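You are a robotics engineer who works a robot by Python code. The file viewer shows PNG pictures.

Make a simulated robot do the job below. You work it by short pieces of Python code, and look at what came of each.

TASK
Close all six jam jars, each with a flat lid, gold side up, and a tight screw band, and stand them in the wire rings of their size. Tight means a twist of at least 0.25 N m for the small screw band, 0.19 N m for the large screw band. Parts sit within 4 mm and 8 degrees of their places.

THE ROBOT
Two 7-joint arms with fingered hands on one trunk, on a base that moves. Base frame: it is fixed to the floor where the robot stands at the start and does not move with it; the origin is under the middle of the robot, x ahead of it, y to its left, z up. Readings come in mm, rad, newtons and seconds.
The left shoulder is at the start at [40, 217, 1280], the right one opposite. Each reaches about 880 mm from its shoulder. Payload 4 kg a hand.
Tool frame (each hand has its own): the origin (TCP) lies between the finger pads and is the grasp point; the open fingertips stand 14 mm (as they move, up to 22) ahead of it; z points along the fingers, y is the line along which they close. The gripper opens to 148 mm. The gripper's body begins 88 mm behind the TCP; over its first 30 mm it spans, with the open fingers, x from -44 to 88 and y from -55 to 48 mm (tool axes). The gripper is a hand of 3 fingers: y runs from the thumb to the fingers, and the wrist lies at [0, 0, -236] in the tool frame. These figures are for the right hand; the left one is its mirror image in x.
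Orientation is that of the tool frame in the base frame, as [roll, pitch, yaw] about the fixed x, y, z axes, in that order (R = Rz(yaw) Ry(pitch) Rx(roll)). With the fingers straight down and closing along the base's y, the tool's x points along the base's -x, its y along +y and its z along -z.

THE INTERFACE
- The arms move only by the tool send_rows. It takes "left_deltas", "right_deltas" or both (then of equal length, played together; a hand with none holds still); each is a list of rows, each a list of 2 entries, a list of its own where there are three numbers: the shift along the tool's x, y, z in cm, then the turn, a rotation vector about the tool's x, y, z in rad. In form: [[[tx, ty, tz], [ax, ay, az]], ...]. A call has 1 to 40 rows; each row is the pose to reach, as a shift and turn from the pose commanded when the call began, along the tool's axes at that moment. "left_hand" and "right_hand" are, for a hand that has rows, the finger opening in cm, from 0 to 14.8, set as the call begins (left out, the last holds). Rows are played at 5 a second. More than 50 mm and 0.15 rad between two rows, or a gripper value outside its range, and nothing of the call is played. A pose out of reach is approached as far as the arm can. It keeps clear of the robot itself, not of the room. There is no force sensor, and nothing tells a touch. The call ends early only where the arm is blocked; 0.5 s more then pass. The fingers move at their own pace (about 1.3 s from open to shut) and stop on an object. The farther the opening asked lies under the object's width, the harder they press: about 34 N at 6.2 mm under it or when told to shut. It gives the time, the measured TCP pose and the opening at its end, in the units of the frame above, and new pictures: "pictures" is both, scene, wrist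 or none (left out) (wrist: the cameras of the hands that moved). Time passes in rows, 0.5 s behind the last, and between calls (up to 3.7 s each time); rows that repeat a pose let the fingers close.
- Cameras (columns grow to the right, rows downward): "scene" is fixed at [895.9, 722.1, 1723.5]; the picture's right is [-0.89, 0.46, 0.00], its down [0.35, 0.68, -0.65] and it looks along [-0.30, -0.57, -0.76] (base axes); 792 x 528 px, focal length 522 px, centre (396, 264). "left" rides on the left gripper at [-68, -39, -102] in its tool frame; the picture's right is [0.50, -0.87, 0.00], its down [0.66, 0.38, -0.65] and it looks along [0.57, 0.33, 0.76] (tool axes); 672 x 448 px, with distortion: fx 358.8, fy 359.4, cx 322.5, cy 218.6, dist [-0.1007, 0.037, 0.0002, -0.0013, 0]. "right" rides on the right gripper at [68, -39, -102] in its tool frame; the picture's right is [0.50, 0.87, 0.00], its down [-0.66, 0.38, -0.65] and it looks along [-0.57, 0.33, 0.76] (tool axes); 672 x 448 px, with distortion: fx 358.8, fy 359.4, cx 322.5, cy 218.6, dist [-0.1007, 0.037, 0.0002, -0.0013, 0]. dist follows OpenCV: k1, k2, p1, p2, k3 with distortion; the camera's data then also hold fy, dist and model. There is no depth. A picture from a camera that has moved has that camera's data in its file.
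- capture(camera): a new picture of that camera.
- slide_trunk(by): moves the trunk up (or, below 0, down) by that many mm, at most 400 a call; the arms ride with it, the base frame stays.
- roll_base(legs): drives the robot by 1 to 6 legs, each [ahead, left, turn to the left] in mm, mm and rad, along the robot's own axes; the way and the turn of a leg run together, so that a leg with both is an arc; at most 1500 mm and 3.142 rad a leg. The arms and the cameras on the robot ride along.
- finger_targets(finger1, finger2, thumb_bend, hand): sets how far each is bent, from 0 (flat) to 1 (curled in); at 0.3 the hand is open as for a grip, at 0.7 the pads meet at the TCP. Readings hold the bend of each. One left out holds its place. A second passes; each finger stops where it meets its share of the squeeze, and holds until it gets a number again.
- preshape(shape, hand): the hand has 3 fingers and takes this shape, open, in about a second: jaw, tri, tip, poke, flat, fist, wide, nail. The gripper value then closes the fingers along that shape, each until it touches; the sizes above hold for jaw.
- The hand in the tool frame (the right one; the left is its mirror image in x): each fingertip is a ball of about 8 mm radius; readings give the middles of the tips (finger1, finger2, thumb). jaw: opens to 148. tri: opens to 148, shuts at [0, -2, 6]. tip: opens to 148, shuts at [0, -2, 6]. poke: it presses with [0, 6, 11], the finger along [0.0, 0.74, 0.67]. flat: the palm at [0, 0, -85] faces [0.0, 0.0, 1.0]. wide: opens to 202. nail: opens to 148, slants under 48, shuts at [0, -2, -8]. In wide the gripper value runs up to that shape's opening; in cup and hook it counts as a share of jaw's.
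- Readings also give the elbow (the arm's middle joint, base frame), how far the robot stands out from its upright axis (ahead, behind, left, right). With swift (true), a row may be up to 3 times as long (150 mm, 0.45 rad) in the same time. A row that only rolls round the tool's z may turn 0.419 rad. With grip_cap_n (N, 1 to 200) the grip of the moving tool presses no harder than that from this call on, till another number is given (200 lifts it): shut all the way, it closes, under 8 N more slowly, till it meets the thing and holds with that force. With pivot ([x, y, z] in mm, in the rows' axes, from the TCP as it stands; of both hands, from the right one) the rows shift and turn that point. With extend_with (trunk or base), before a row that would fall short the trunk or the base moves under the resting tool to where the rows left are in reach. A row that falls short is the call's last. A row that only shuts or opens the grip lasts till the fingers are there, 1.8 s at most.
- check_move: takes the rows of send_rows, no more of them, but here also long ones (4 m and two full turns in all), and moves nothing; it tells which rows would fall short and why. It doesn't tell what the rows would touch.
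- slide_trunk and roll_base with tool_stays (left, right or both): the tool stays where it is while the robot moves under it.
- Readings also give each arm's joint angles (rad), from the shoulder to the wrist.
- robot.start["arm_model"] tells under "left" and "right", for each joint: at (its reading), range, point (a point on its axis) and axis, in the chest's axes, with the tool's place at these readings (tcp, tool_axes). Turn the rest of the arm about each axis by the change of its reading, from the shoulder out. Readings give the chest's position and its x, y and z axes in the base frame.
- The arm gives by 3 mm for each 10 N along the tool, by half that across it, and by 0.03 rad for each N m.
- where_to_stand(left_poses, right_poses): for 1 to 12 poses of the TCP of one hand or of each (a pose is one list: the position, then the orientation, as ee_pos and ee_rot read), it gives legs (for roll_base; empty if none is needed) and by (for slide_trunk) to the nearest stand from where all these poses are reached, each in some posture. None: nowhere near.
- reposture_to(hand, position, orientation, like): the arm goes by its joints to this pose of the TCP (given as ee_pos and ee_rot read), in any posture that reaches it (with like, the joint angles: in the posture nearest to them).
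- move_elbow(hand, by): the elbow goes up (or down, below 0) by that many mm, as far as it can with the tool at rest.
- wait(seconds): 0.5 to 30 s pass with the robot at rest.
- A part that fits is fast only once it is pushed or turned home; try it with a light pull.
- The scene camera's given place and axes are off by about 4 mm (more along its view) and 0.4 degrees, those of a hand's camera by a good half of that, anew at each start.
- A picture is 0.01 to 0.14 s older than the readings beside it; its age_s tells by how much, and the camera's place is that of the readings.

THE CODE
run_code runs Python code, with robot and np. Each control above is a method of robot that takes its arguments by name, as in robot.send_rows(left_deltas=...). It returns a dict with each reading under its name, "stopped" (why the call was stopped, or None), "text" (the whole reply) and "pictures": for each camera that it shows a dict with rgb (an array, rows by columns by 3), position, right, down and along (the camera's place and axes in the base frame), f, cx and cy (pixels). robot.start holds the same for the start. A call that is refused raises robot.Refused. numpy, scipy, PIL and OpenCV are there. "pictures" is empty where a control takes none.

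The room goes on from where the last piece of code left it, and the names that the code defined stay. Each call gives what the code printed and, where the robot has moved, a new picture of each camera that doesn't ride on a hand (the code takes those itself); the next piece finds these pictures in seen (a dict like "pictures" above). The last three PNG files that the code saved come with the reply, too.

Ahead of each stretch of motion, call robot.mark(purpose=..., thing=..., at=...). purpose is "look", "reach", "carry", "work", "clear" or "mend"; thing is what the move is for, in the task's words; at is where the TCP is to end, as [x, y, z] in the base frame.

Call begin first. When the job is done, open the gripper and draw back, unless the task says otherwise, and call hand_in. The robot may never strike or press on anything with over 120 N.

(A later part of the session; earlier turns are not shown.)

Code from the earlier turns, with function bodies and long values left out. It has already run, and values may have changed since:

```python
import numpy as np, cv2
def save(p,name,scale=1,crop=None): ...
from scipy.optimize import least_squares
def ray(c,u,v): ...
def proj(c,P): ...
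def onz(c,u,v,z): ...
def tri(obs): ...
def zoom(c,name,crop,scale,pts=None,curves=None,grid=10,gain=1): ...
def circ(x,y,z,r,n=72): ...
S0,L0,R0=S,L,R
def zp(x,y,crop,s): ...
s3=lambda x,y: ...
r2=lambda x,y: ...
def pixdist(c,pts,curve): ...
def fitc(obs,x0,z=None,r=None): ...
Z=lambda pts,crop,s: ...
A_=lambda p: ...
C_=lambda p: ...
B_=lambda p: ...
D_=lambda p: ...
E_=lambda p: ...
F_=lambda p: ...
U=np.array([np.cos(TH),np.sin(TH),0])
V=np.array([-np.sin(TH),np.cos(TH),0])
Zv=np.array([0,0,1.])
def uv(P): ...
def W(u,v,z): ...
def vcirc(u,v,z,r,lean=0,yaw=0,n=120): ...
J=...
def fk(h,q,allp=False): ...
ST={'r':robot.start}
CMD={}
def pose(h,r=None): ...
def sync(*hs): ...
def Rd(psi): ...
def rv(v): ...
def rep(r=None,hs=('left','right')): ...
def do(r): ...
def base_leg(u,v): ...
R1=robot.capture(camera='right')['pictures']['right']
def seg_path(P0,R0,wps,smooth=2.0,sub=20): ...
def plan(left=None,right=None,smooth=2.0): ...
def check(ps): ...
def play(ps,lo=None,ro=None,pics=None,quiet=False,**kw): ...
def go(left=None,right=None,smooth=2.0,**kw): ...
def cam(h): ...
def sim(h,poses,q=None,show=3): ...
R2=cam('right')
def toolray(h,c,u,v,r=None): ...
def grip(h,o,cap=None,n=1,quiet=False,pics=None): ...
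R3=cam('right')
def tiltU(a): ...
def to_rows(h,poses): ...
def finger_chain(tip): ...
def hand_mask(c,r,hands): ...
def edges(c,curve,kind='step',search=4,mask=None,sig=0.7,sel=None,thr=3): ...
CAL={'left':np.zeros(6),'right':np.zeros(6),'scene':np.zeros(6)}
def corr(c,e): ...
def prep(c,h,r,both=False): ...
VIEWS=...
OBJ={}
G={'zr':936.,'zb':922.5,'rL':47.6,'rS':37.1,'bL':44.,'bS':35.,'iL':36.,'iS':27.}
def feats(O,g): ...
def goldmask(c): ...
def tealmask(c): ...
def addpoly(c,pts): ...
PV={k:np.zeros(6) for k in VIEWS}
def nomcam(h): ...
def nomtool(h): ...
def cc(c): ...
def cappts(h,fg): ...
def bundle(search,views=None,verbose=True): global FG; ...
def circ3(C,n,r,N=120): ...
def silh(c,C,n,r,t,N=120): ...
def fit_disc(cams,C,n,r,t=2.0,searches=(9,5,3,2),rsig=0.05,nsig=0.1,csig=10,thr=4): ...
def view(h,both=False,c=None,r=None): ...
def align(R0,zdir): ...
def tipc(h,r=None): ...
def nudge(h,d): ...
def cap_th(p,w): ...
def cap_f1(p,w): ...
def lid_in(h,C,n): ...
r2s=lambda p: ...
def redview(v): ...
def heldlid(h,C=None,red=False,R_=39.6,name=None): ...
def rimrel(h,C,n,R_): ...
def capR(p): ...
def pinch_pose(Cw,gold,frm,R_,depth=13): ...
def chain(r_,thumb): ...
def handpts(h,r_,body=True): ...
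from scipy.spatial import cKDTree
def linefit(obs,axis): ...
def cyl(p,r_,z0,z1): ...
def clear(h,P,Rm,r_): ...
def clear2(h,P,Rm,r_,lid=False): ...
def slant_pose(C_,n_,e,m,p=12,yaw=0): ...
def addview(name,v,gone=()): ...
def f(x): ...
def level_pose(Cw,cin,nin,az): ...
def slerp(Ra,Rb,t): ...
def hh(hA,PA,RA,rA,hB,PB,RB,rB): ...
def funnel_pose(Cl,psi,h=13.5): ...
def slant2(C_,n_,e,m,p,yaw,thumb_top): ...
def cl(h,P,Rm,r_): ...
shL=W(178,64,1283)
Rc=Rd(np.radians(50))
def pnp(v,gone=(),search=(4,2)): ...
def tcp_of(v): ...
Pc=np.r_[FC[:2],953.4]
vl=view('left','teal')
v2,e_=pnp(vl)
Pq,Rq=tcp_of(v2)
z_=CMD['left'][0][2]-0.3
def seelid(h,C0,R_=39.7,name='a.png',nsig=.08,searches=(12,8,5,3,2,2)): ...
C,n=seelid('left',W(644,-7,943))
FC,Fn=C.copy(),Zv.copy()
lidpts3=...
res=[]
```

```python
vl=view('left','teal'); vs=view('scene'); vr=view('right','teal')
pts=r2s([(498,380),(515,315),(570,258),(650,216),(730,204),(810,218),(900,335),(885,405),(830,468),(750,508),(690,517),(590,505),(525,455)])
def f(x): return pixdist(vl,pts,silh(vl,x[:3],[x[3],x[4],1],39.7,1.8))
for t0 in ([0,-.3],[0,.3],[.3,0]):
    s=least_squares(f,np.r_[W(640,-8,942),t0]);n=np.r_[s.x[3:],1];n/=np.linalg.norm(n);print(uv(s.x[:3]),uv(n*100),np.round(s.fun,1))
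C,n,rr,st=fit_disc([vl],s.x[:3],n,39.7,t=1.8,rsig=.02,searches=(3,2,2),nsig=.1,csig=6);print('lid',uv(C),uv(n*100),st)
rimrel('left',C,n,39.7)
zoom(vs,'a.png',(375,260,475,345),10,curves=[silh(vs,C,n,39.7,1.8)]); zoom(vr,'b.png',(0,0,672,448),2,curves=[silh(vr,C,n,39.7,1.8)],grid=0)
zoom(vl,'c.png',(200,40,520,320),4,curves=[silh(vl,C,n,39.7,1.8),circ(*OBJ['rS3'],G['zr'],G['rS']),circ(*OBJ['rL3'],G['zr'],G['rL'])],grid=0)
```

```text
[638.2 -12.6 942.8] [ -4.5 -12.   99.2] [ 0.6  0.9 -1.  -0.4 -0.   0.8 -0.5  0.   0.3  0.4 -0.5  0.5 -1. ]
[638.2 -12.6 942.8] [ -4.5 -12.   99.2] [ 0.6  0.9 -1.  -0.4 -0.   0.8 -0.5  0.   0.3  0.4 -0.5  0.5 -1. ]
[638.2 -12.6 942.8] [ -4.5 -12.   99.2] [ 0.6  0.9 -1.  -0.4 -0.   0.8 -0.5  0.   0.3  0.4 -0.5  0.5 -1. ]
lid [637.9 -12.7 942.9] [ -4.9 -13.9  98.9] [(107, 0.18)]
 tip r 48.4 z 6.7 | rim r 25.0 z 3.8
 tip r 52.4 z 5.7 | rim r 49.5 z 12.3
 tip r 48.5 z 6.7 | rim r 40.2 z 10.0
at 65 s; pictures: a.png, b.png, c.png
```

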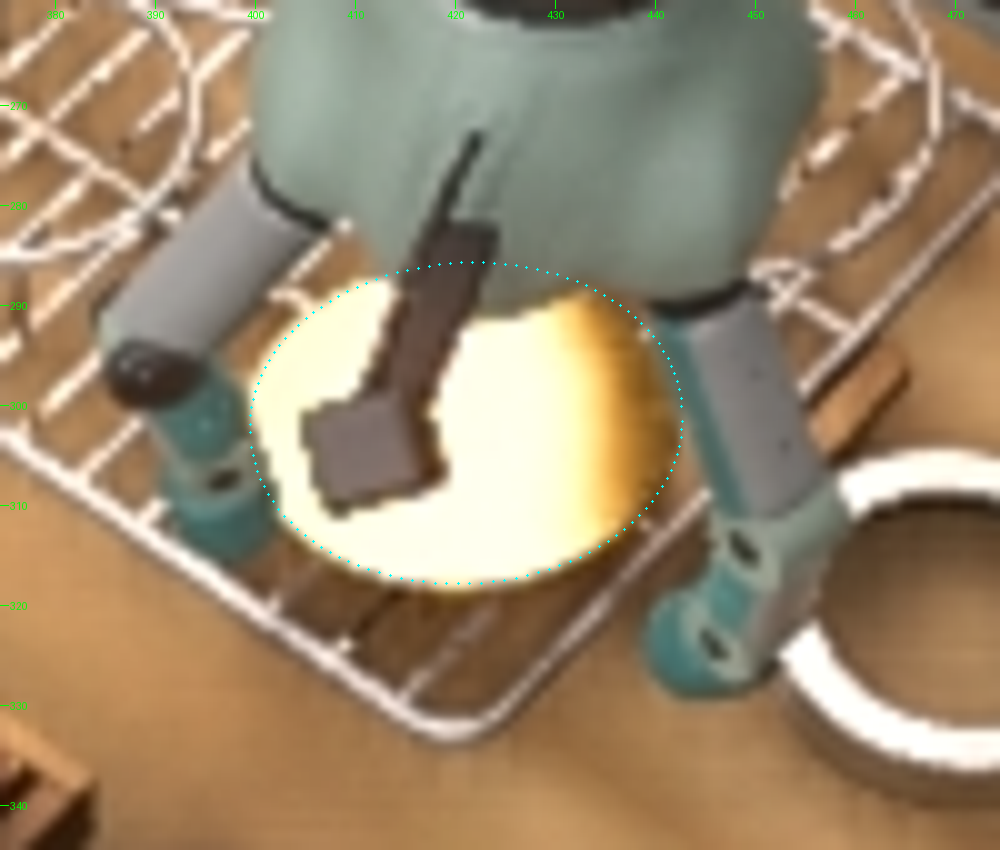

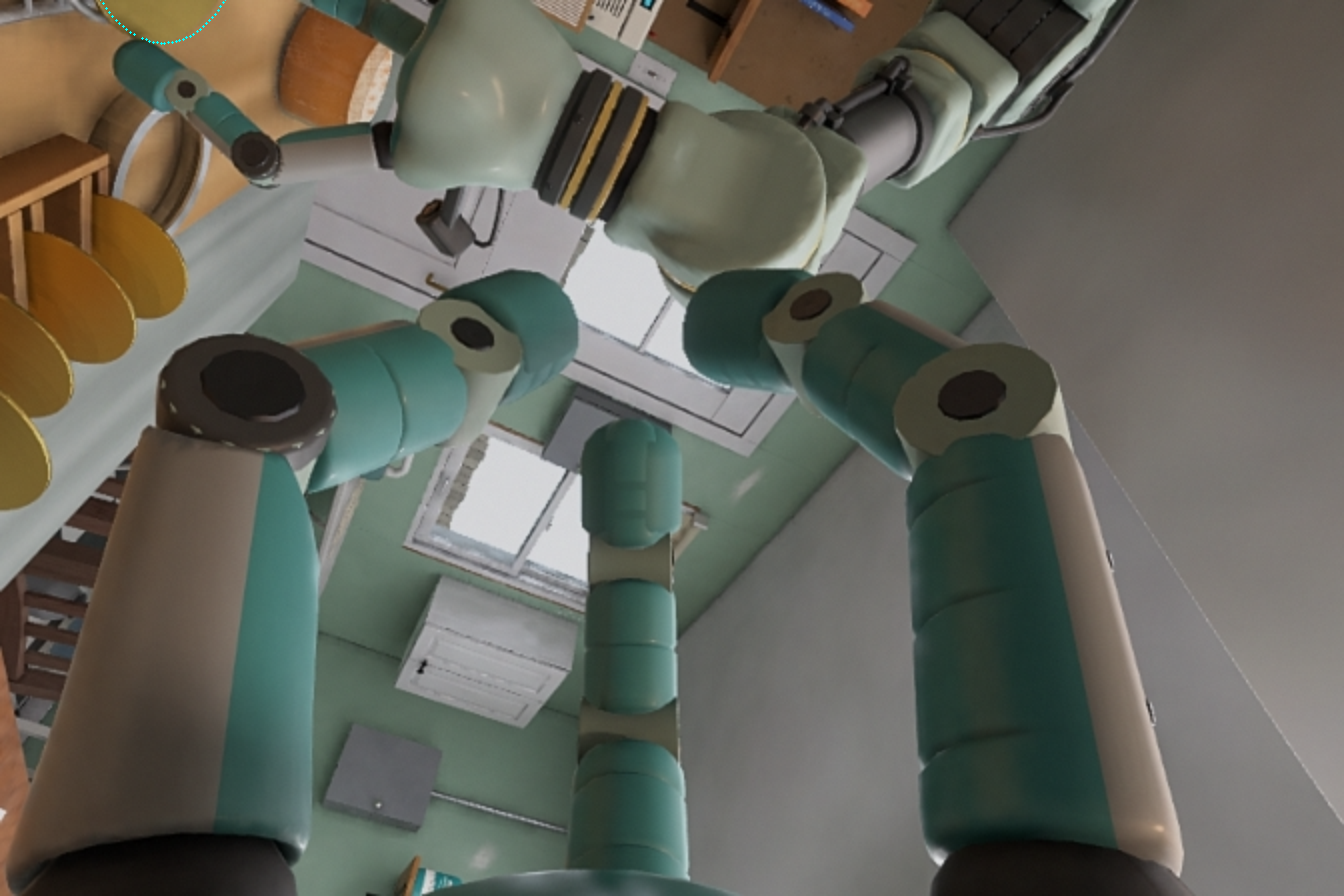

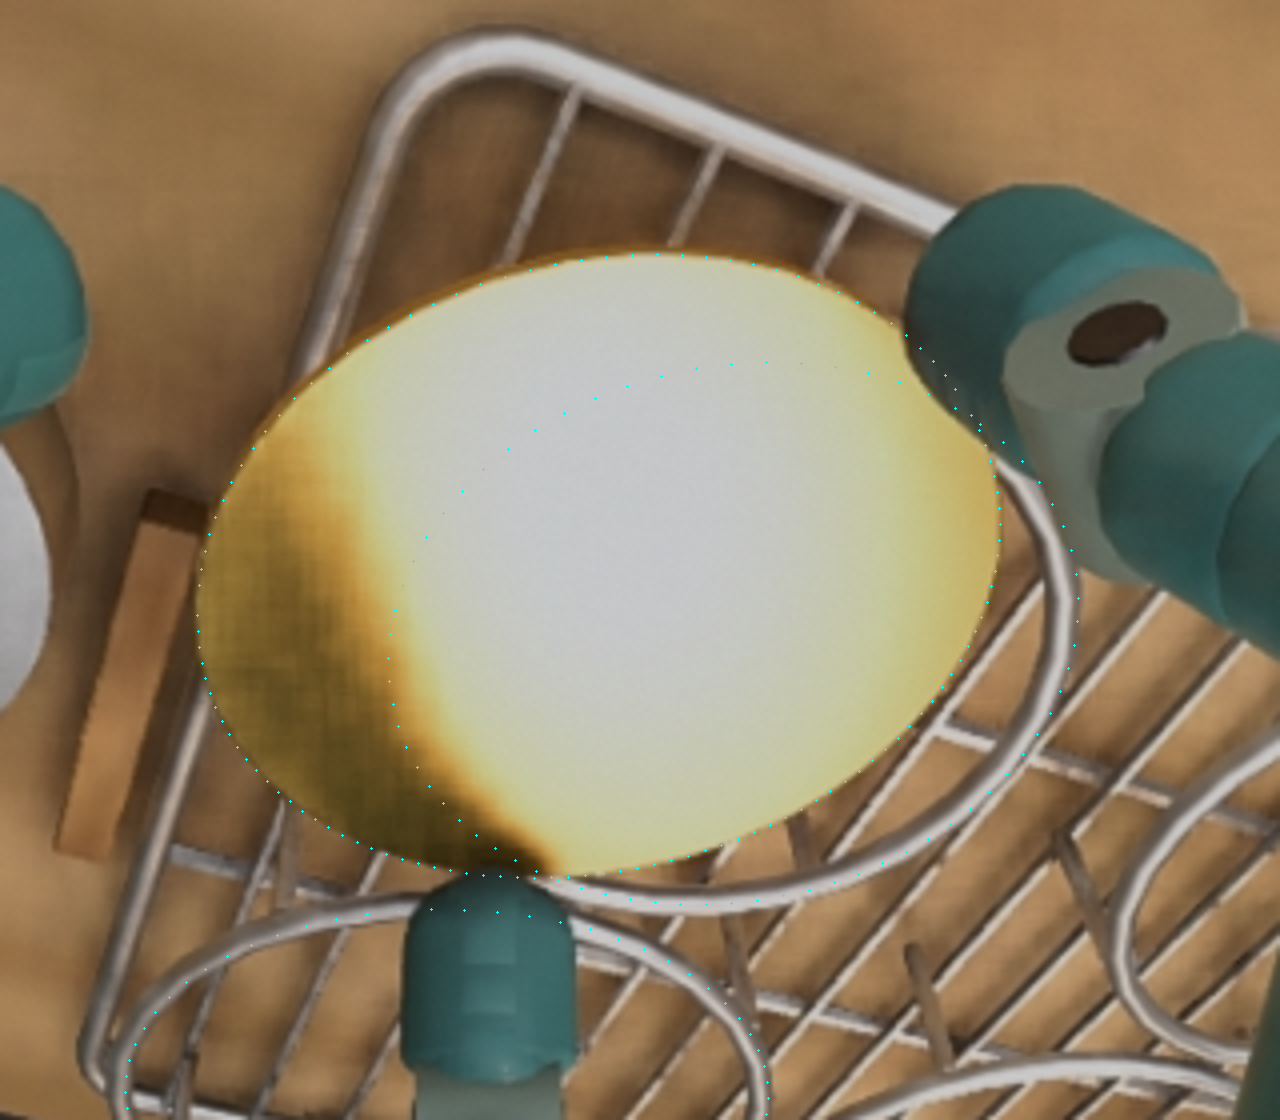

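```python
FC=W(638,-12.7,942.8)
lidpts3=np.concatenate([circ3(FC,Fn,r_,90) for r_ in np.linspace(5,39.7,14)]+[circ3(FC-Fn*3,Fn,r_,120) for r_ in np.linspace(5,34,12)]); ltree=cKDTree(lidpts3)
def search(FC,Fn,azs,ms,pd=8):
    res=[]
    for az in azs:
        e=U*np.cos(np.radians(az))+V*np.sin(np.radians(az)); e-=(e@Fn)*Fn; e/=np.linalg.norm(e)
        for m in ms:
            for yw in (-20,-10,0,10,20,30):
                P,Rm,e2=slant2(FC,Fn,e,np.radians(m),pd+9.5*np.sin(np.radians(m)),np.radians(yw),True)
                cs=[clear2('left',P,Rm,11),clear2('left',P,Rm,21),clear2('left',P+e2*11,Rm,21),clear2('left',P+e2*16+Zv*15,Rm,21)]
                k=int(np.argmin([min(c[0],c[3]) for c in cs]))
                res.append((min(cs[k][0],cs[k][3]),az,m,yw,round(float(np.linalg.norm(P-236*Rm[:,2]-shL))),k,cs[k]))
    for m in ms:
        for x in sorted([x for x in res if x[2]==m and x[4]<628],key=lambda x:-x[0])[:3]: print('  ',x)
search(FC,Fn,range(40,120,5),(20,25,30,35,40))
```

```text
(-2.1, 90, 20, 30, 459, 2, (-2.1, 26, [580.0, 49.0, 923.0], 4.4))
   (-3.0, 105, 20, 10, 469, 2, (-3.0, 9, [638.0, 76.0, 923.0], 4.4))
   (-4.8, 110, 20, 0, 484, 2, (-4.8, 27, [580.0, 49.0, 923.0], 4.4))
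   (-1.2, 105, 25, 10, 459, 2, (-1.2, 10, [637.0, 69.0, 923.0], 6.9))
   (-1.5, 90, 25, 30, 449, 0, (-1.5, 35, [629.0, 6.0, 938.0], 10.3))
   (-2.4, 110, 25, 0, 473, 2, (-2.4, 28, [583.0, 47.0, 923.0], 6.9))
   (0.4, 45, 30, 20, 625, 1, (0.4, 27, [634.0, 58.0, 923.0], 8.9))
   (-0.2, 110, 30, 0, 464, 2, (-0.2, 28, [583.0, 47.0, 923.0], 8.9))
   (-0.3, 40, 30, 30, 612, 2, (-0.3, 27, [636.0, 65.0, 923.0], 8.9))
   (0.8, 60, 35, 0, 620, 0, (0.8, 53, [647.0, 4.0, 938.0], 13.7))
   (0.7, 55, 35, 10, 609, 0, (0.7, 53, [650.0, 3.0, 938.0], 13.7))
   (0.6, 50, 35, 10, 623, 0, (0.6, 53, [652.0, 2.0, 938.0], 13.7))
   (0.2, 65, 40, 20, 539, 0, (0.2, 53, [647.0, 4.0, 938.0], 14.1))
   (0.2, 70, 40, -20, 625, 0, (0.2, 53, [643.0, 5.0, 938.0], 14.1))
   (0.2, 70, 40, -10, 603, 0, (0.2, 53, [644.0, 5.0, 938.0], 14.1))
at 65 s; pictures: none, as the robot has not moved
```

```python
go(left=[(CMD['left'][0]+[0,0,30],None,12,.1)],smooth=1.2,lo=90)
C,n=seelid('left',FC,nsig=.15,searches=(8,5,3,2,2))
```

```text
t 66.0 stopped None chest z 1282.9
  left uvz [6.435e+02 3.000e-01 9.827e+02] z-axis [ 0.003 -0.002 -1.   ] psi 0.879 open 90.4  err(uvz) [-0.5  0.3 -0.4] rot(tool) [ 0.0036 -0.     -0.0059]
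     q [1.812, 0.485, -2.152, 1.733, -1.773, 1.269, 0.101] elbow [ 507.5  214.2 1344.9] tips [[-45.8, 25.5, 5.9], [45.6, 25.8, 5.7], [0.9, -52.2, 6.2]]
lid [641.6 -11.7 946.2] [-4.2  2.2 99.9] [(96, 0.24)] in hand [10.4 -6.1 36.5]
at 66 s; pictures: scene, a.png
```

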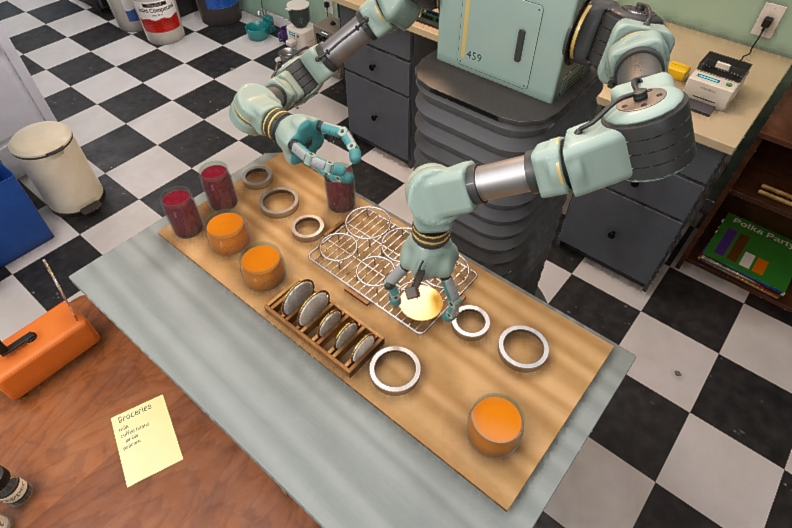

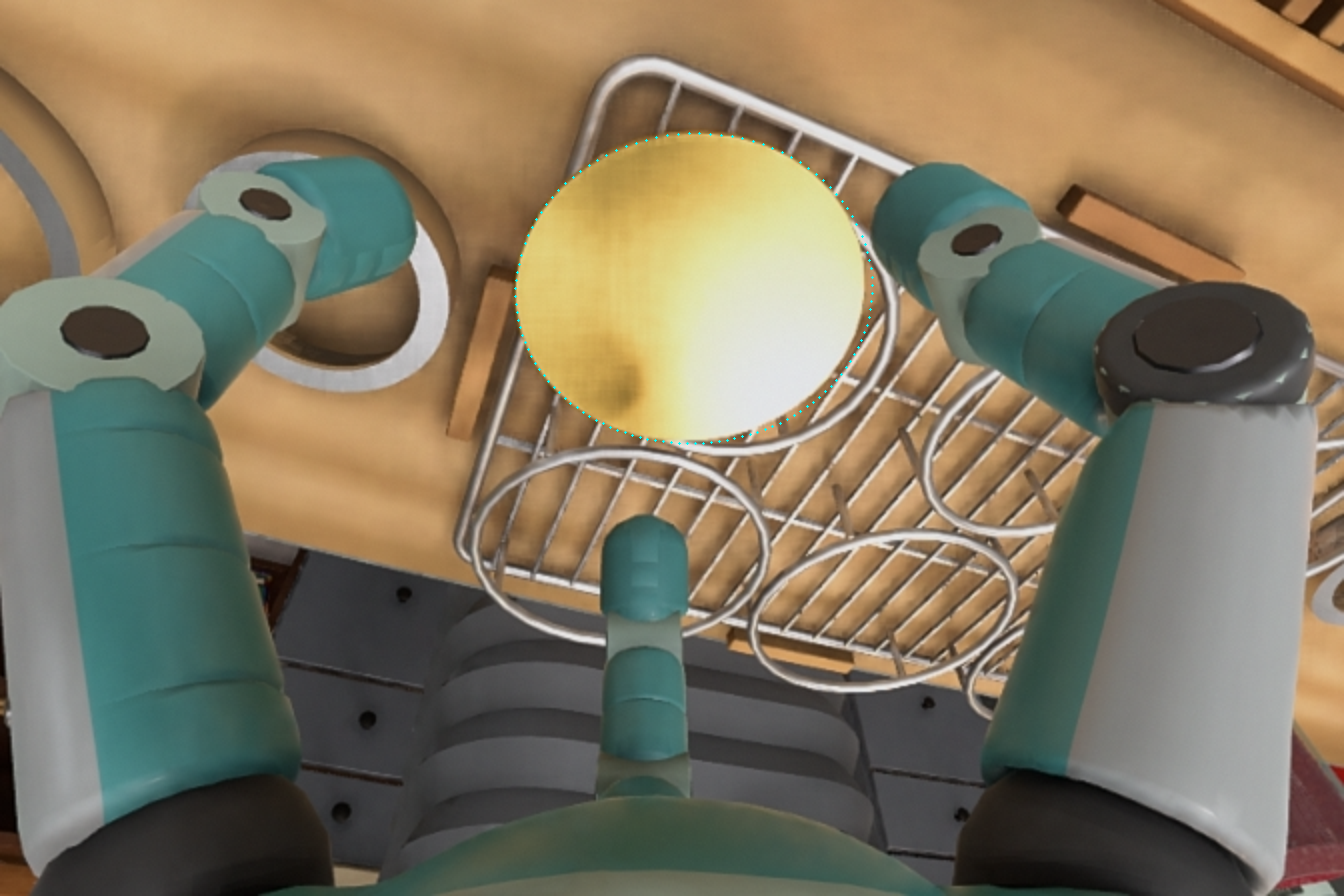

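```python
vl=view('left','teal'); vs=view('scene')
pts=r2s([(516,290),(530,228),(580,168),(690,132),(790,158),(845,212),(865,280),(850,345),(800,405),(700,441),(610,424),(540,365)])
def f(x): return pixdist(vl,pts,silh(vl,x[:3],[x[3],x[4],1],39.7,1.8))
s=least_squares(f,np.r_[W(640,-10,942),0,0]);n=np.r_[s.x[3:],1];n/=np.linalg.norm(n);print(uv(s.x[:3]),uv(n*100),np.round(s.fun,1))
C,n,rr,st=fit_disc([vl,vs],s.x[:3],n,39.7,t=1.8,rsig=.02,searches=(2,2),nsig=.1,csig=6);print('lid',uv(C),uv(n*100),st)
zoom(vl,'c.png',(220,40,480,260),4,curves=[silh(vl,C,n,39.7,1.8),circ(*OBJ['rS3'],G['zr'],G['rS'])],grid=0)
FC,Fn=C.copy(),n.copy()
lidpts3=np.concatenate([circ3(FC,Fn,r_,90) for r_ in np.linspace(5,39.7,14)]+[circ3(FC-Fn*3,Fn,r_,120) for r_ in np.linspace(5,34,12)]); ltree=cKDTree(lidpts3)
search(FC,Fn,range(40,120,5),(25,30,35))
```

```text
[640.4 -11.5 942.5] [-1.4  3.6 99.9] [ 0.1  0.3 -0.  -0.3 -0.   0.4  0.1 -0.5 -0.   0.5 -0.  -0.4]
lid [640.5 -11.8 943.2] [ -1.2  -0.9 100. ] [(116, 0.17), (100, 0.35)]
   (-0.9, 100, 25, 20, 445, 0, (-0.9, 35, [627.0, 6.0, 938.0], 10.4))
   (-1.5, 90, 25, 30, 449, 2, (-1.5, 27, [586.0, 45.0, 923.0], 7.1))
   (-1.5, 115, 25, 0, 455, 2, (-1.5, 10, [637.0, 69.0, 923.0], 7.0))
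   (2.1, 45, 30, 20, 625, 1, (2.1, 27, [635.0, 62.0, 923.0], 9.7))
   (1.6, 40, 30, 30, 612, 1, (1.6, 27, [634.0, 58.0, 923.0], 9.7))
   (0.3, 55, 30, 10, 622, 1, (0.3, 28, [634.0, 58.0, 923.0], 9.7))
   (2.1, 60, 35, 0, 620, 0, (2.1, 53, [650.0, 3.0, 938.0], 14.5))
   (2.0, 55, 35, 10, 609, 0, (2.0, 53, [652.0, 2.0, 938.0], 14.5))
   (1.9, 50, 35, 10, 623, 0, (1.9, 53, [652.0, 1.0, 938.0], 14.5))
at 66 s; pictures: c.png
```

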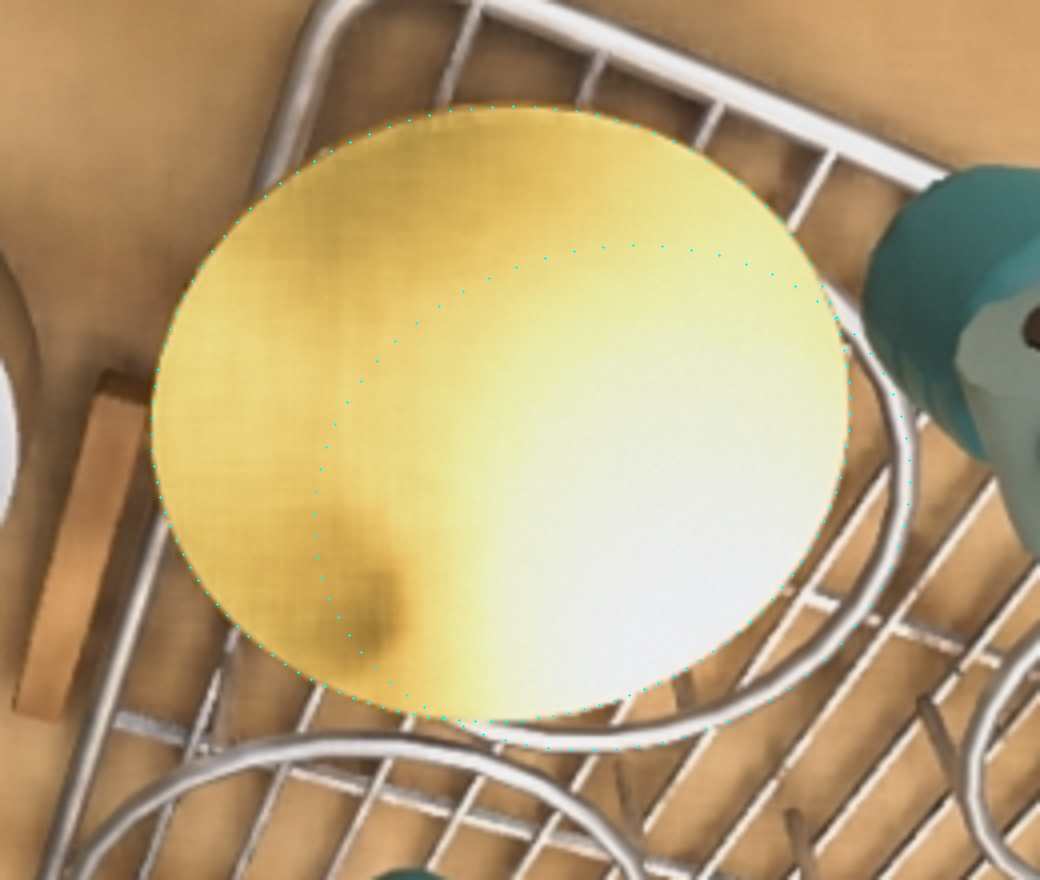

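```python
FC[2]=943.0; Fn=Zv.copy()
az,m,yw=55,34,10
e=U*np.cos(np.radians(az))+V*np.sin(np.radians(az))
Pp,Rp,e2=slant2(FC,Fn,e,np.radians(m),8.5+9.5*np.sin(np.radians(m)),np.radians(yw),True)
mid=Pp+e2*13; pre=Pp+e2*22+Zv*32
for X in (pre,(pre+mid)/2,mid,(mid+Pp)/2,Pp): print(clear2('left',X,Rp,21,True))
sync('left');P0,R0_=CMD['left']
ps=plan(left=[(P0+W(5,12,22),slerp(R0_,Rp,.4),25,.14),(pre,Rp,25,.14),('hold',1)]);check(ps);sim('left',ps['left'])
print(min(clear2('left',P,Rm,r_)[0] for P,Rm in ps['left'] for r_ in (21,50)))
```

```text
(32.1, 29, [637.0, 69.0, 923.0], 41.6, 'lid f 16.3 t 35.7')
(16.3, 29, [636.0, 65.0, 923.0], 25.6, 'lid f 4.1 t 19.7')
(1.6, 29, [635.0, 62.0, 923.0], 9.6, 'lid f 7.1 t 3.7')
(1.5, 28, [635.0, 62.0, 923.0], 9.6, 'lid f 4.2 t 3.9')
(1.7, 28, [634.0, 58.0, 923.0], 9.6, 'lid f 1.7 t 3.9')
15 rows; every row is in reach
left fingertips at the last pose, as now bent (base frame): [[647.0, 303.0, 950.0], [555.0, 306.0, 949.0], [600.0, 261.0, 1014.0]]
0 [ 1.8   0.5  -2.15  1.72 -1.76  1.25  0.05] [ 506.6  217.1 1344.1] 0.001
3 [ 1.76  0.67 -2.06  1.73 -1.63  1.12 -0.37] [ 478.3  271.3 1326. ] 0.0
6 [ 1.63  0.79 -1.92  1.61 -1.37  1.12 -1.03] [ 456.9  302.9 1288.8] 0.0
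9 [ 1.45  0.76 -1.78  1.31 -1.15  1.35 -1.79] [ 459.7  296.  1242.7] 0.0
12 [ 1.35  0.6  -1.76  0.86 -1.12  1.8  -2.51] [ 486.5  248.2 1207.4] 0.0
14 [ 1.34  0.58 -1.77  0.81 -1.12  1.85 -2.58] [ 489.7  241.5 1204.4] 0.002
17.6
at 66 s; pictures: scene
```

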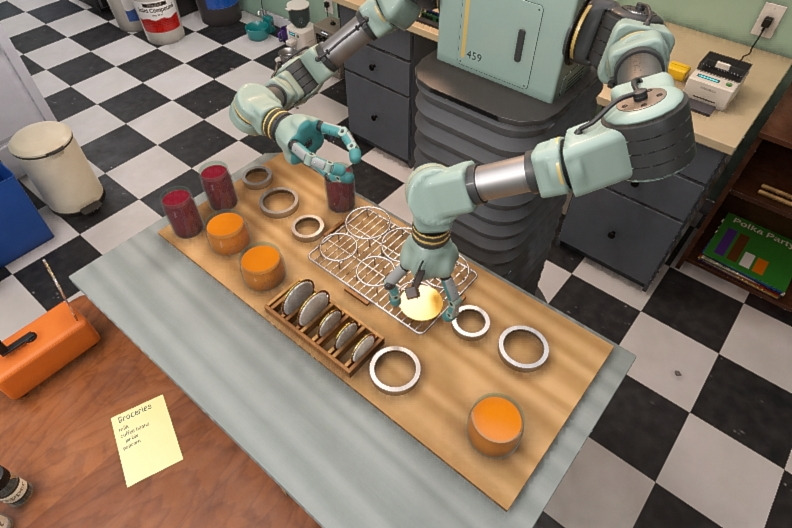

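```python
robot.mark(purpose='mend',thing='fallen large flat lid',at=list(Pp))
play(ps,lo=27)
vl=view('left','teal'); vl['xmask']=np.zeros_like(vl['mask']); cv2.fillConvexPoly(vl['xmask'],cv2.convexHull(proj(vl,circ3(FC,Fn,43)).astype(np.int32)),1)
v2,e_=pnp(vl); Pq,Rq=tcp_of(v2); print(uv(Pq),uv(Pq-CMD['left'][0]),np.round(e_,1))
zoom(v2,'a.png',(0,0,672,448),2,curves=[silh(v2,FC,Fn,39.7,1.8)]+[circ(*OBJ[k],G['zr'],G[k[:2]]) for k in OBJ if k[0]=='r'],grid=0)
```

```text
t 69.9 stopped None chest z 1282.2
  left uvz [667.1  36.6 974.1] z-axis [-0.353 -0.75  -0.559] psi -0.449 open 25.8  err(uvz) [-0.4  1.1 -0.1] rot(tool) [0.0002 0.003  0.0068]
     q [1.344, 0.606, -1.761, 0.859, -1.124, 1.827, -2.555] elbow [ 488.4  247.6 1210.1] tips [[-19.8, 10.7, 6.0], [18.5, 10.5, 6.2], [0.5, -22.1, 6.1]]
[667.8  36.3 974.4] [0.3 0.8 0.2] [-0.5 -1.3 -0.7  1.1 -1.2  1.3]
at 70 s; pictures: scene, a.png
```

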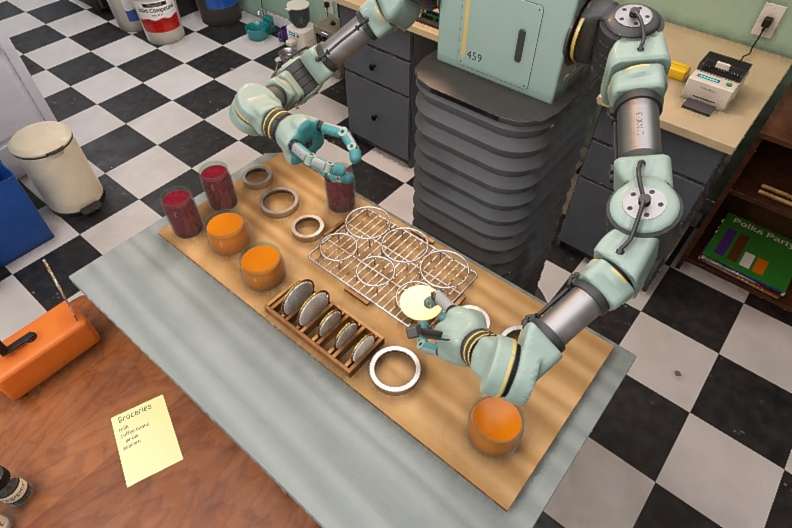

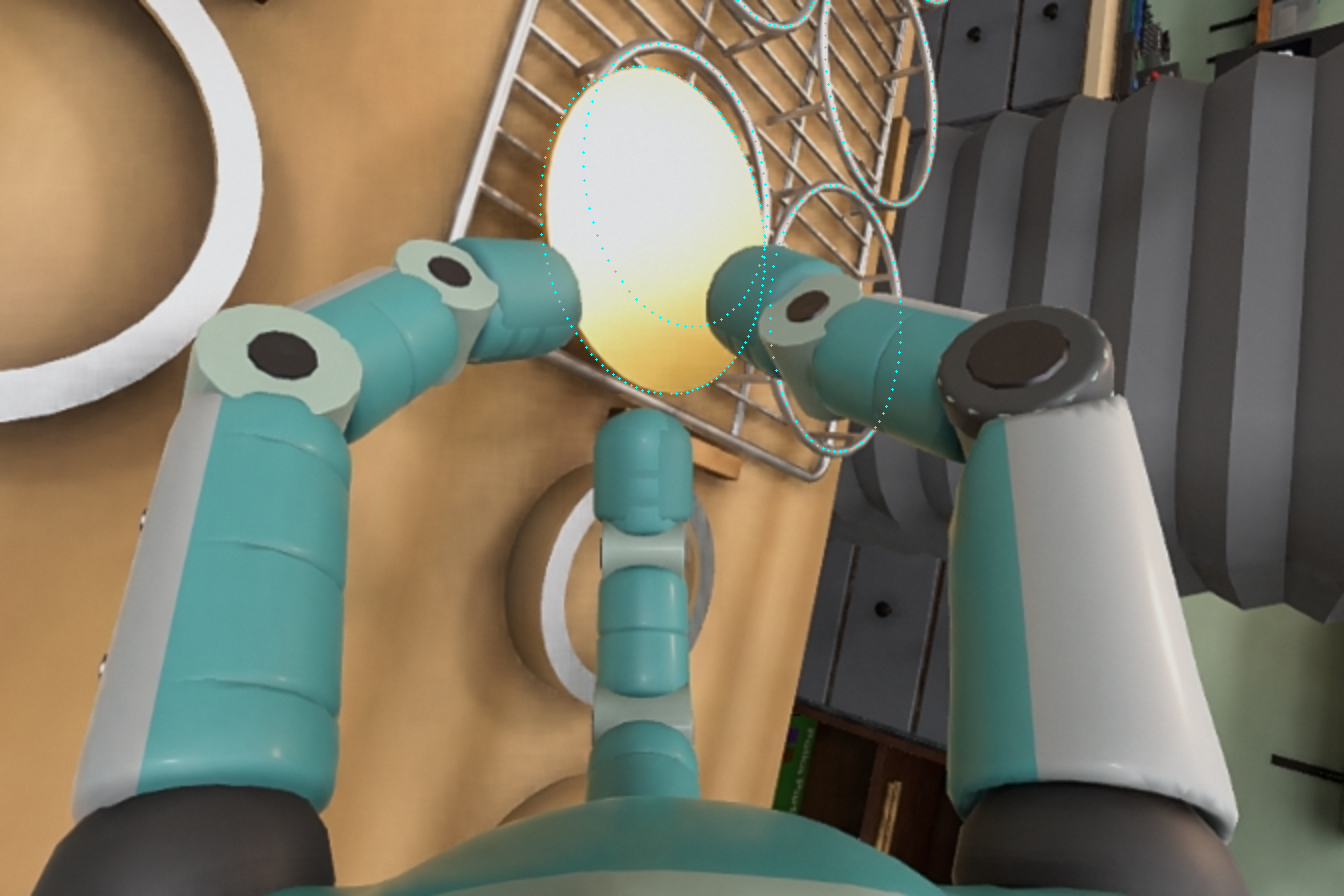

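```python
go(left=[(Pp+e2*18+Zv*12,Rp,12,.1),(Pp+e2*13+Zv*.5,Rp,8,.1),(Pp,Rp,7,.1)],smooth=1.2)
vl=view('left','teal'); zoom(vl,'a.png',(150,30,490,330),3,curves=[silh(vl,FC,Fn,39.7,1.8)],grid=0)
P,Rm=pose('left')
for t in ST['r']['left_fingertips']:
    X=P+Rm@np.array(t)-FC; print('height %.1f depth %.1f'%(X[2],39.7-np.linalg.norm(X[:2])))
```

```text
t 71.6 stopped None chest z 1282.2
  left uvz [659.   15.5 942.5] z-axis [-0.353 -0.75  -0.559] psi -0.455 open 25.8  err(uvz) [ 0.8 -0.1  0.3] rot(tool) [0.0002 0.0029 0.0104]
     q [1.281, 0.585, -1.737, 0.885, -1.112, 1.735, -2.517] elbow [ 484.8  241.7 1187.3] tips [[-19.8, 10.7, 6.0], [18.5, 10.5, 6.2], [0.5, -22.1, 6.1]]
height -12.6 depth -2.1
height -12.8 depth 3.8
height 14.4 depth 23.9
at 72 s; pictures: scene, a.png
```

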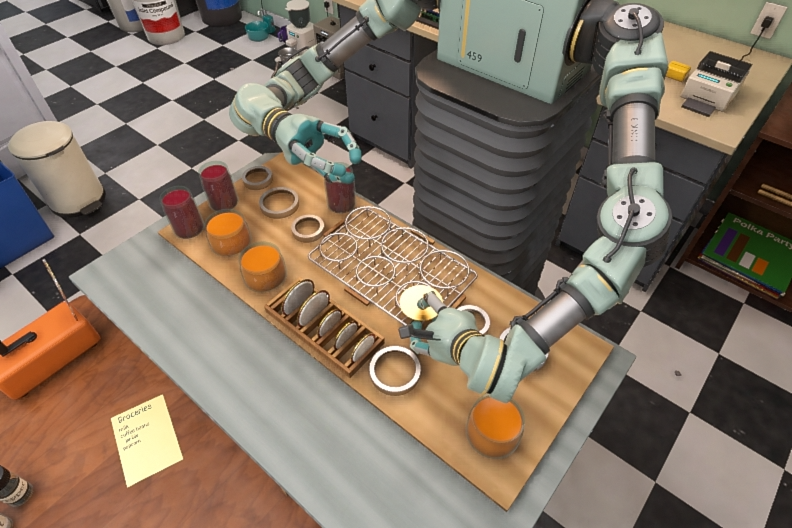

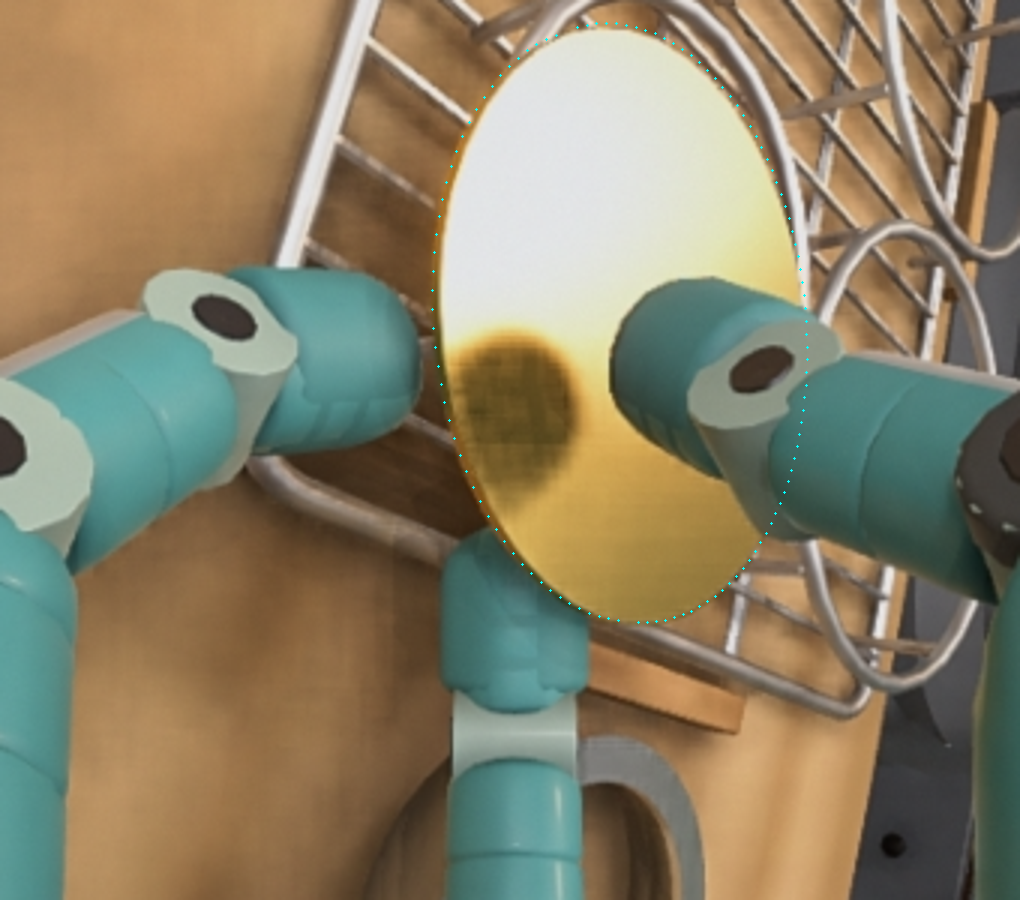

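```python
go(left=[(CMD['left'][0]-e2*2+Rp[:,0]*2-Zv*.5,None,5,.1)],smooth=1,quiet=True)
grip('left',0,10)
Pg,Rg_=CMD['left']
go(left=[(Pg+[0,0,12]+e2*3,None,6,.1),(Pg+[0,0,60]+e2*8,None,16,.1)],smooth=1.5)
vl=view('left','teal'); save(vl,'l.png',2)
```

```text
t 73.4 stopped None chest z 1282.2
  left uvz [658.2  13.2 944.2] z-axis [-0.352 -0.751 -0.559] psi -0.448 open 5.0  err(uvz) [ 2.7 -1.4  2.5] rot(tool) [0.0002 0.0021 0.0063]
     q [1.279, 0.588, -1.733, 0.897, -1.108, 1.724, -2.508] elbow [ 485.3  243.  1186. ] tips [[-9.2, 5.4, 6.7], [6.9, 5.8, 6.3], [0.1, -12.1, 6.9]]
t 75.3 stopped None chest z 1285.5
  left uvz [ 660.1   23.1 1001.7] z-axis [-0.351 -0.749 -0.561] psi -0.451 open 4.2  err(uvz) [ 1.1  1.2 -0. ] rot(tool) [-0.0028  0.0018  0.0085]
     q [1.389, 0.654, -1.751, 1.014, -1.096, 1.742, -2.426] elbow [ 477.6  265.6 1224. ] tips [[-6.1, 5.1, 4.2], [4.8, 4.1, 3.8], [0.0, -10.3, 6.4]]
at 75 s; pictures: scene, l.png
```

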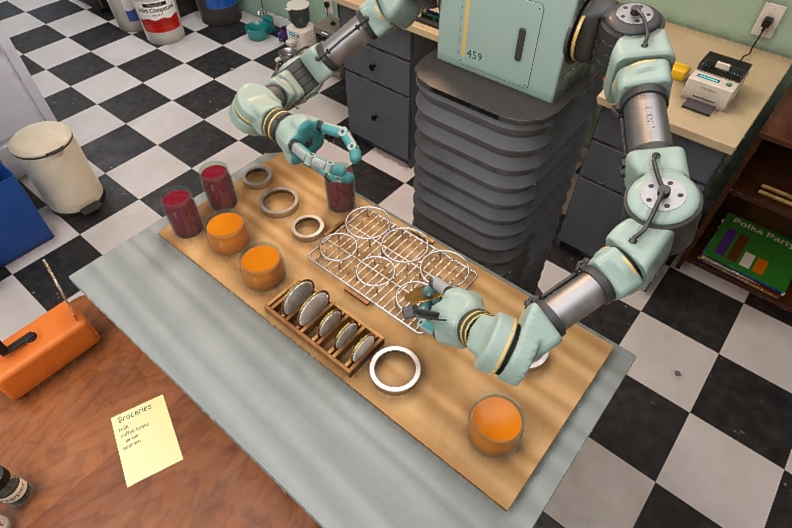

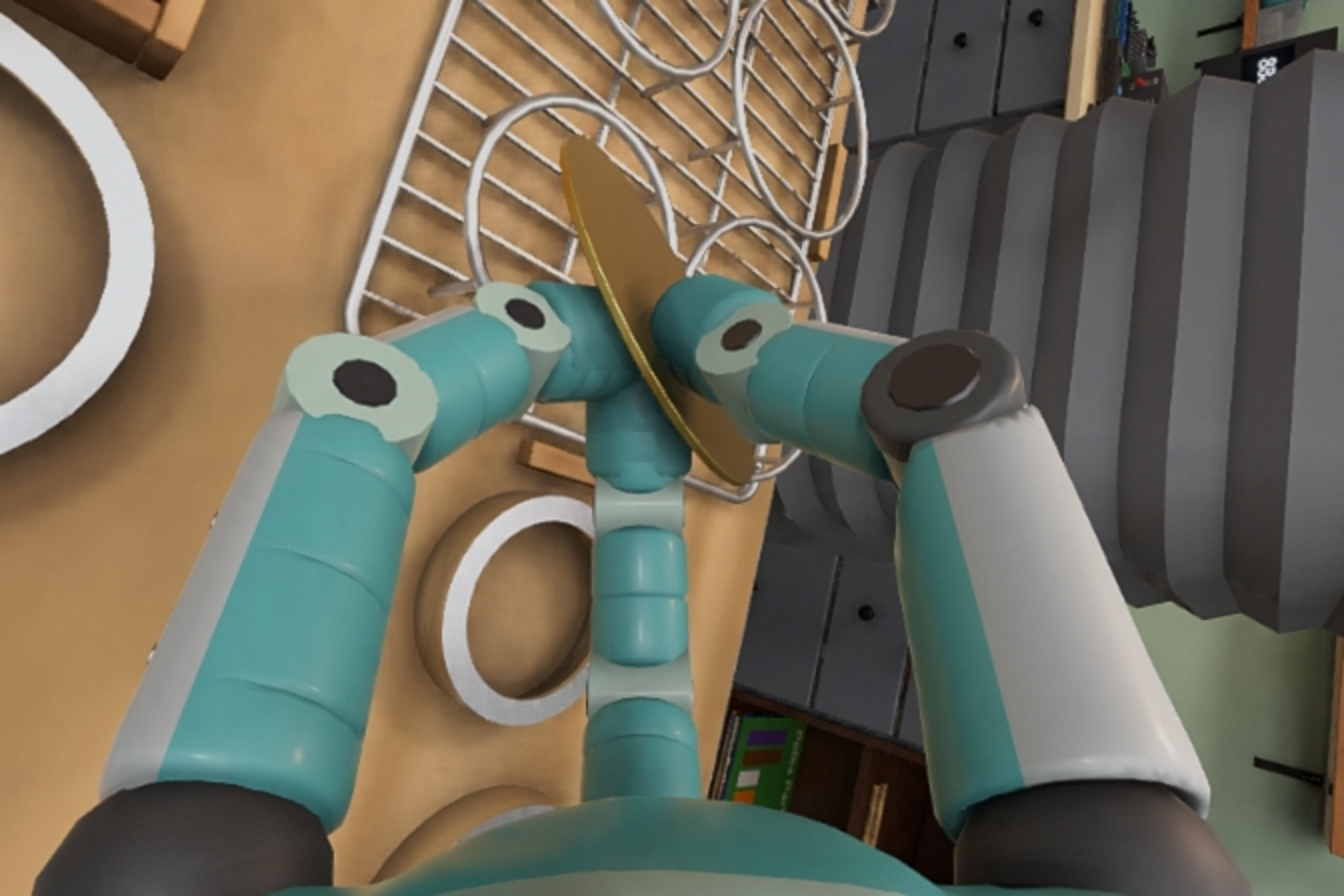

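```python
def toolview(h,v):
    d=corr(nomtool(h),CAL[h]); d['rgb']=v['rgb'];d['_f']=v['_f'];d['mask']=v['mask'];return d
def circT(C,n,r_,N=160):
    n=np.array(n,float);n/=np.linalg.norm(n);e1=np.cross(n,[0,0,1.]);e1/=np.linalg.norm(e1);e2=np.cross(n,e1);a=np.linspace(0,2*np.pi,N,endpoint=False)
    return np.array(C)+r_*np.outer(np.cos(a),e1)+r_*np.outer(np.sin(a),e2)
tv=toolview('left',vl)
pts=r2s([(561,160),(565,142),(578,134),(600,147),(640,194),(672,245),(570,210),(590,268),(620,335),(655,398),(695,452),(725,480),(745,485),(755,470),(754,445)])
def f(x): return pixdist(tv,pts,silh(tv,x[:3],[x[3],-1,x[4]],39.7,1.8))
s=least_squares(f,[0,-3,33,0,0]);print(np.round(s.x,3),np.round(s.fun,1))
C,n,rr,st=fit_disc([tv],s.x[:3],[s.x[3],-1,s.x[4]],39.7,t=1.8,rsig=.02,searches=(2,2),nsig=.1,csig=6);print(np.round(C,1),np.round(n,3),st)
cin,nin=C.copy(),n.copy()
zoom(tv,'a.png',(250,50,420,260),5,curves=[silh(tv,C,n,39.7,1.8)],grid=0)
def lid_pose(Cw,cin,nin,az,pitch):
    """tool pose that puts the held lid's centre at Cw, gold up, hand along azimuth az, lid dipping forward by pitch"""
    zt=np.array([0,0,1.]);zt=zt-(zt@nin)*nin;zt/=np.linalg.norm(zt)
    d0=U*np.cos(az)+V*np.sin(az); d=d0*np.cos(pitch)-Zv*np.sin(pitch); nw=Zv*np.cos(pitch)+d0*np.sin(pitch)
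    Rm=np.c_[d,nw,np.cross(d,nw)]@np.c_[zt,nin,np.cross(zt,nin)].T
    return Cw-Rm@cin,Rm
for az in (-60,-45,-30,-15):
    d0=U*np.cos(np.radians(az))+V*np.sin(np.radians(az))
    Pq,Rq=lid_pose(np.r_[J['L3'],973]-d0*22,cin,nin,np.radians(az),np.radians(10))
    P0,R0_=CMD['left']
    ps=plan(left=[((P0+Pq)/2+[0,0,55],slerp(R0_,Rq,.5),30,.14),(Pq+[0,0,40],Rq,30,.14),(Pq,Rq,15,.1)])
    print(az,uv(Rq[:,2]*100),uv(Pq-236*Rq[:,2]));sim('left',ps['left'],show=6)
```

```text
[ 4.7550e+00 -3.5210e+00  2.8191e+01 -5.0000e-03  3.7000e-02] [-0.4  0.   0.3 -0.3 -0.  -0.1 -0.3  0.   0.4  0.6 -0.3 -0.8  0.5 -0.2
 -0. ]
[ 4.7 -3.4 28.2] [-0.007 -0.999  0.042] [(72, 0.18)]
-60 [ 49.6 -85.8 -13.2] [ 612.5  467.5 1004.7]
0 [ 1.38  0.66 -1.74  0.98 -1.08  1.75 -2.44] [ 479.7  266.  1222.2] 0.001
6 [ 1.19  0.94 -1.53  0.83 -0.73  1.66 -2.45] [ 403.1  341.8 1197.5] 0.0
12 [ 0.97  0.79 -1.33  0.28 -0.65  1.86 -2.63] [ 433.9  277.1 1128.7] 0.025
13 [ 0.94  0.8  -1.18  0.28 -0.76  1.86 -2.59] [ 437.5  273.6 1129.9] 0.056
-45 [ 70.1 -70.1 -13.2] [ 552.8  423.3 1004.7]
0 [ 1.38  0.67 -1.74  1.   -1.08  1.74 -2.42] [ 478.2  268.3 1222.1] 0.001
6 [ 1.1   1.09 -1.45  1.18 -0.57  1.23 -2.24] [ 353.7  376.2 1201.6] 0.0
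12 [ 0.76  1.1  -1.25  1.06 -0.11  1.04 -2.44] [ 318.   377.1 1153. ] 0.001
13 [ 0.75  1.09 -1.25  1.05 -0.11  1.05 -2.45] [ 319.4  375.4 1150.4] 0.0
-30 [ 85.8 -49.6 -13.2] [ 506.7  365.2 1004.7]
0 [ 1.38  0.67 -1.74  1.   -1.08  1.73 -2.41] [ 478.1  268.4 1222.2] 0.001
6 [ 1.11  1.15 -1.45  1.39 -0.59  1.02 -2.08] [ 340.6  385.6 1211.3] 0.0
12 [ 0.43  1.21 -0.89  1.52  0.34  0.46 -2.57] [ 259.2  398.9 1158.1] 0.0
15 [ 0.41  1.16 -0.9   1.44  0.32  0.51 -2.61] [ 263.6  390.2 1139.8] 0.0
-15 [ 95.7 -25.7 -13.2] [ 477.1  297.1 1004.7]
0 [ 1.38  0.67 -1.74  1.01 -1.08  1.72 -2.41] [ 478.1  268.5 1222.3] 0.001
6 [ 1.13  1.16 -1.46  1.52 -0.64  0.88 -1.96] [ 337.7  388.  1215.3] 0.0
12 [ 0.12  1.13 -0.46  1.79  0.34  0.03 -2.47] [ 226.5  389.9 1123.7] 0.0
17 [-0.    0.91 -0.26  1.72  0.28 -0.02 -2.54] [ 207.6  348.6 1056.1] 0.0
at 75 s; pictures: a.png
```

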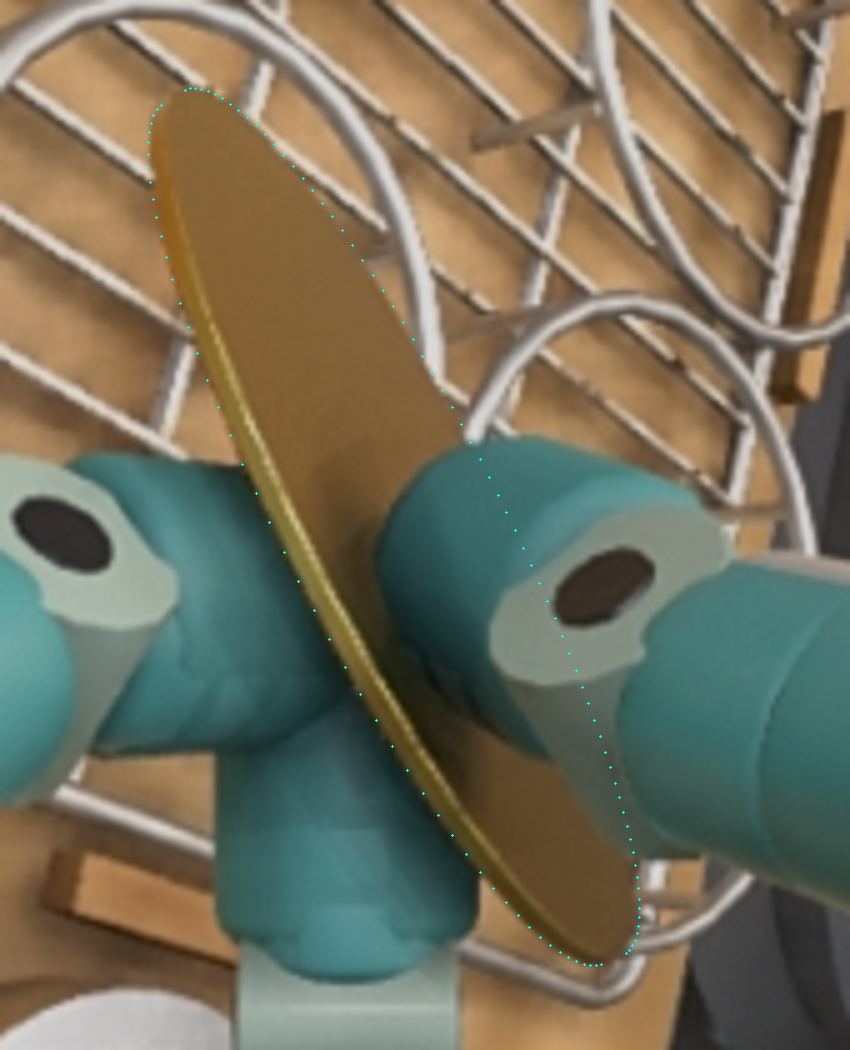

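```python
Sc=cc(S0);R0c=corr(R0,CAL['right']+PV['R0']);R1c=corr(R1,CAL['right']+PV['R1']);R2c=corr(R2,CAL['right']+PV['R2'])
R3c=corr(R3,CAL['right']); R6c=corr(VIEWS['R6'],CAL['right']+PV['R6']); L5c=corr(VIEWS['L5'],CAL['left']+PV['L5']); L6c=corr(VIEWS['L6'],CAL['left']+PV['L6'])
zoom(R3c,'a.png',(0,0,300,170),4.5,grid=20,gain=1.2); zoom(R6c,'b.png',(0,230,270,448),4.5,grid=20,gain=1.1); zoom(L5c,'c.png',(370,20,520,160),8,grid=10,gain=1.2)
```

```text
at 75 s; pictures: a.png, b.png, c.png
```

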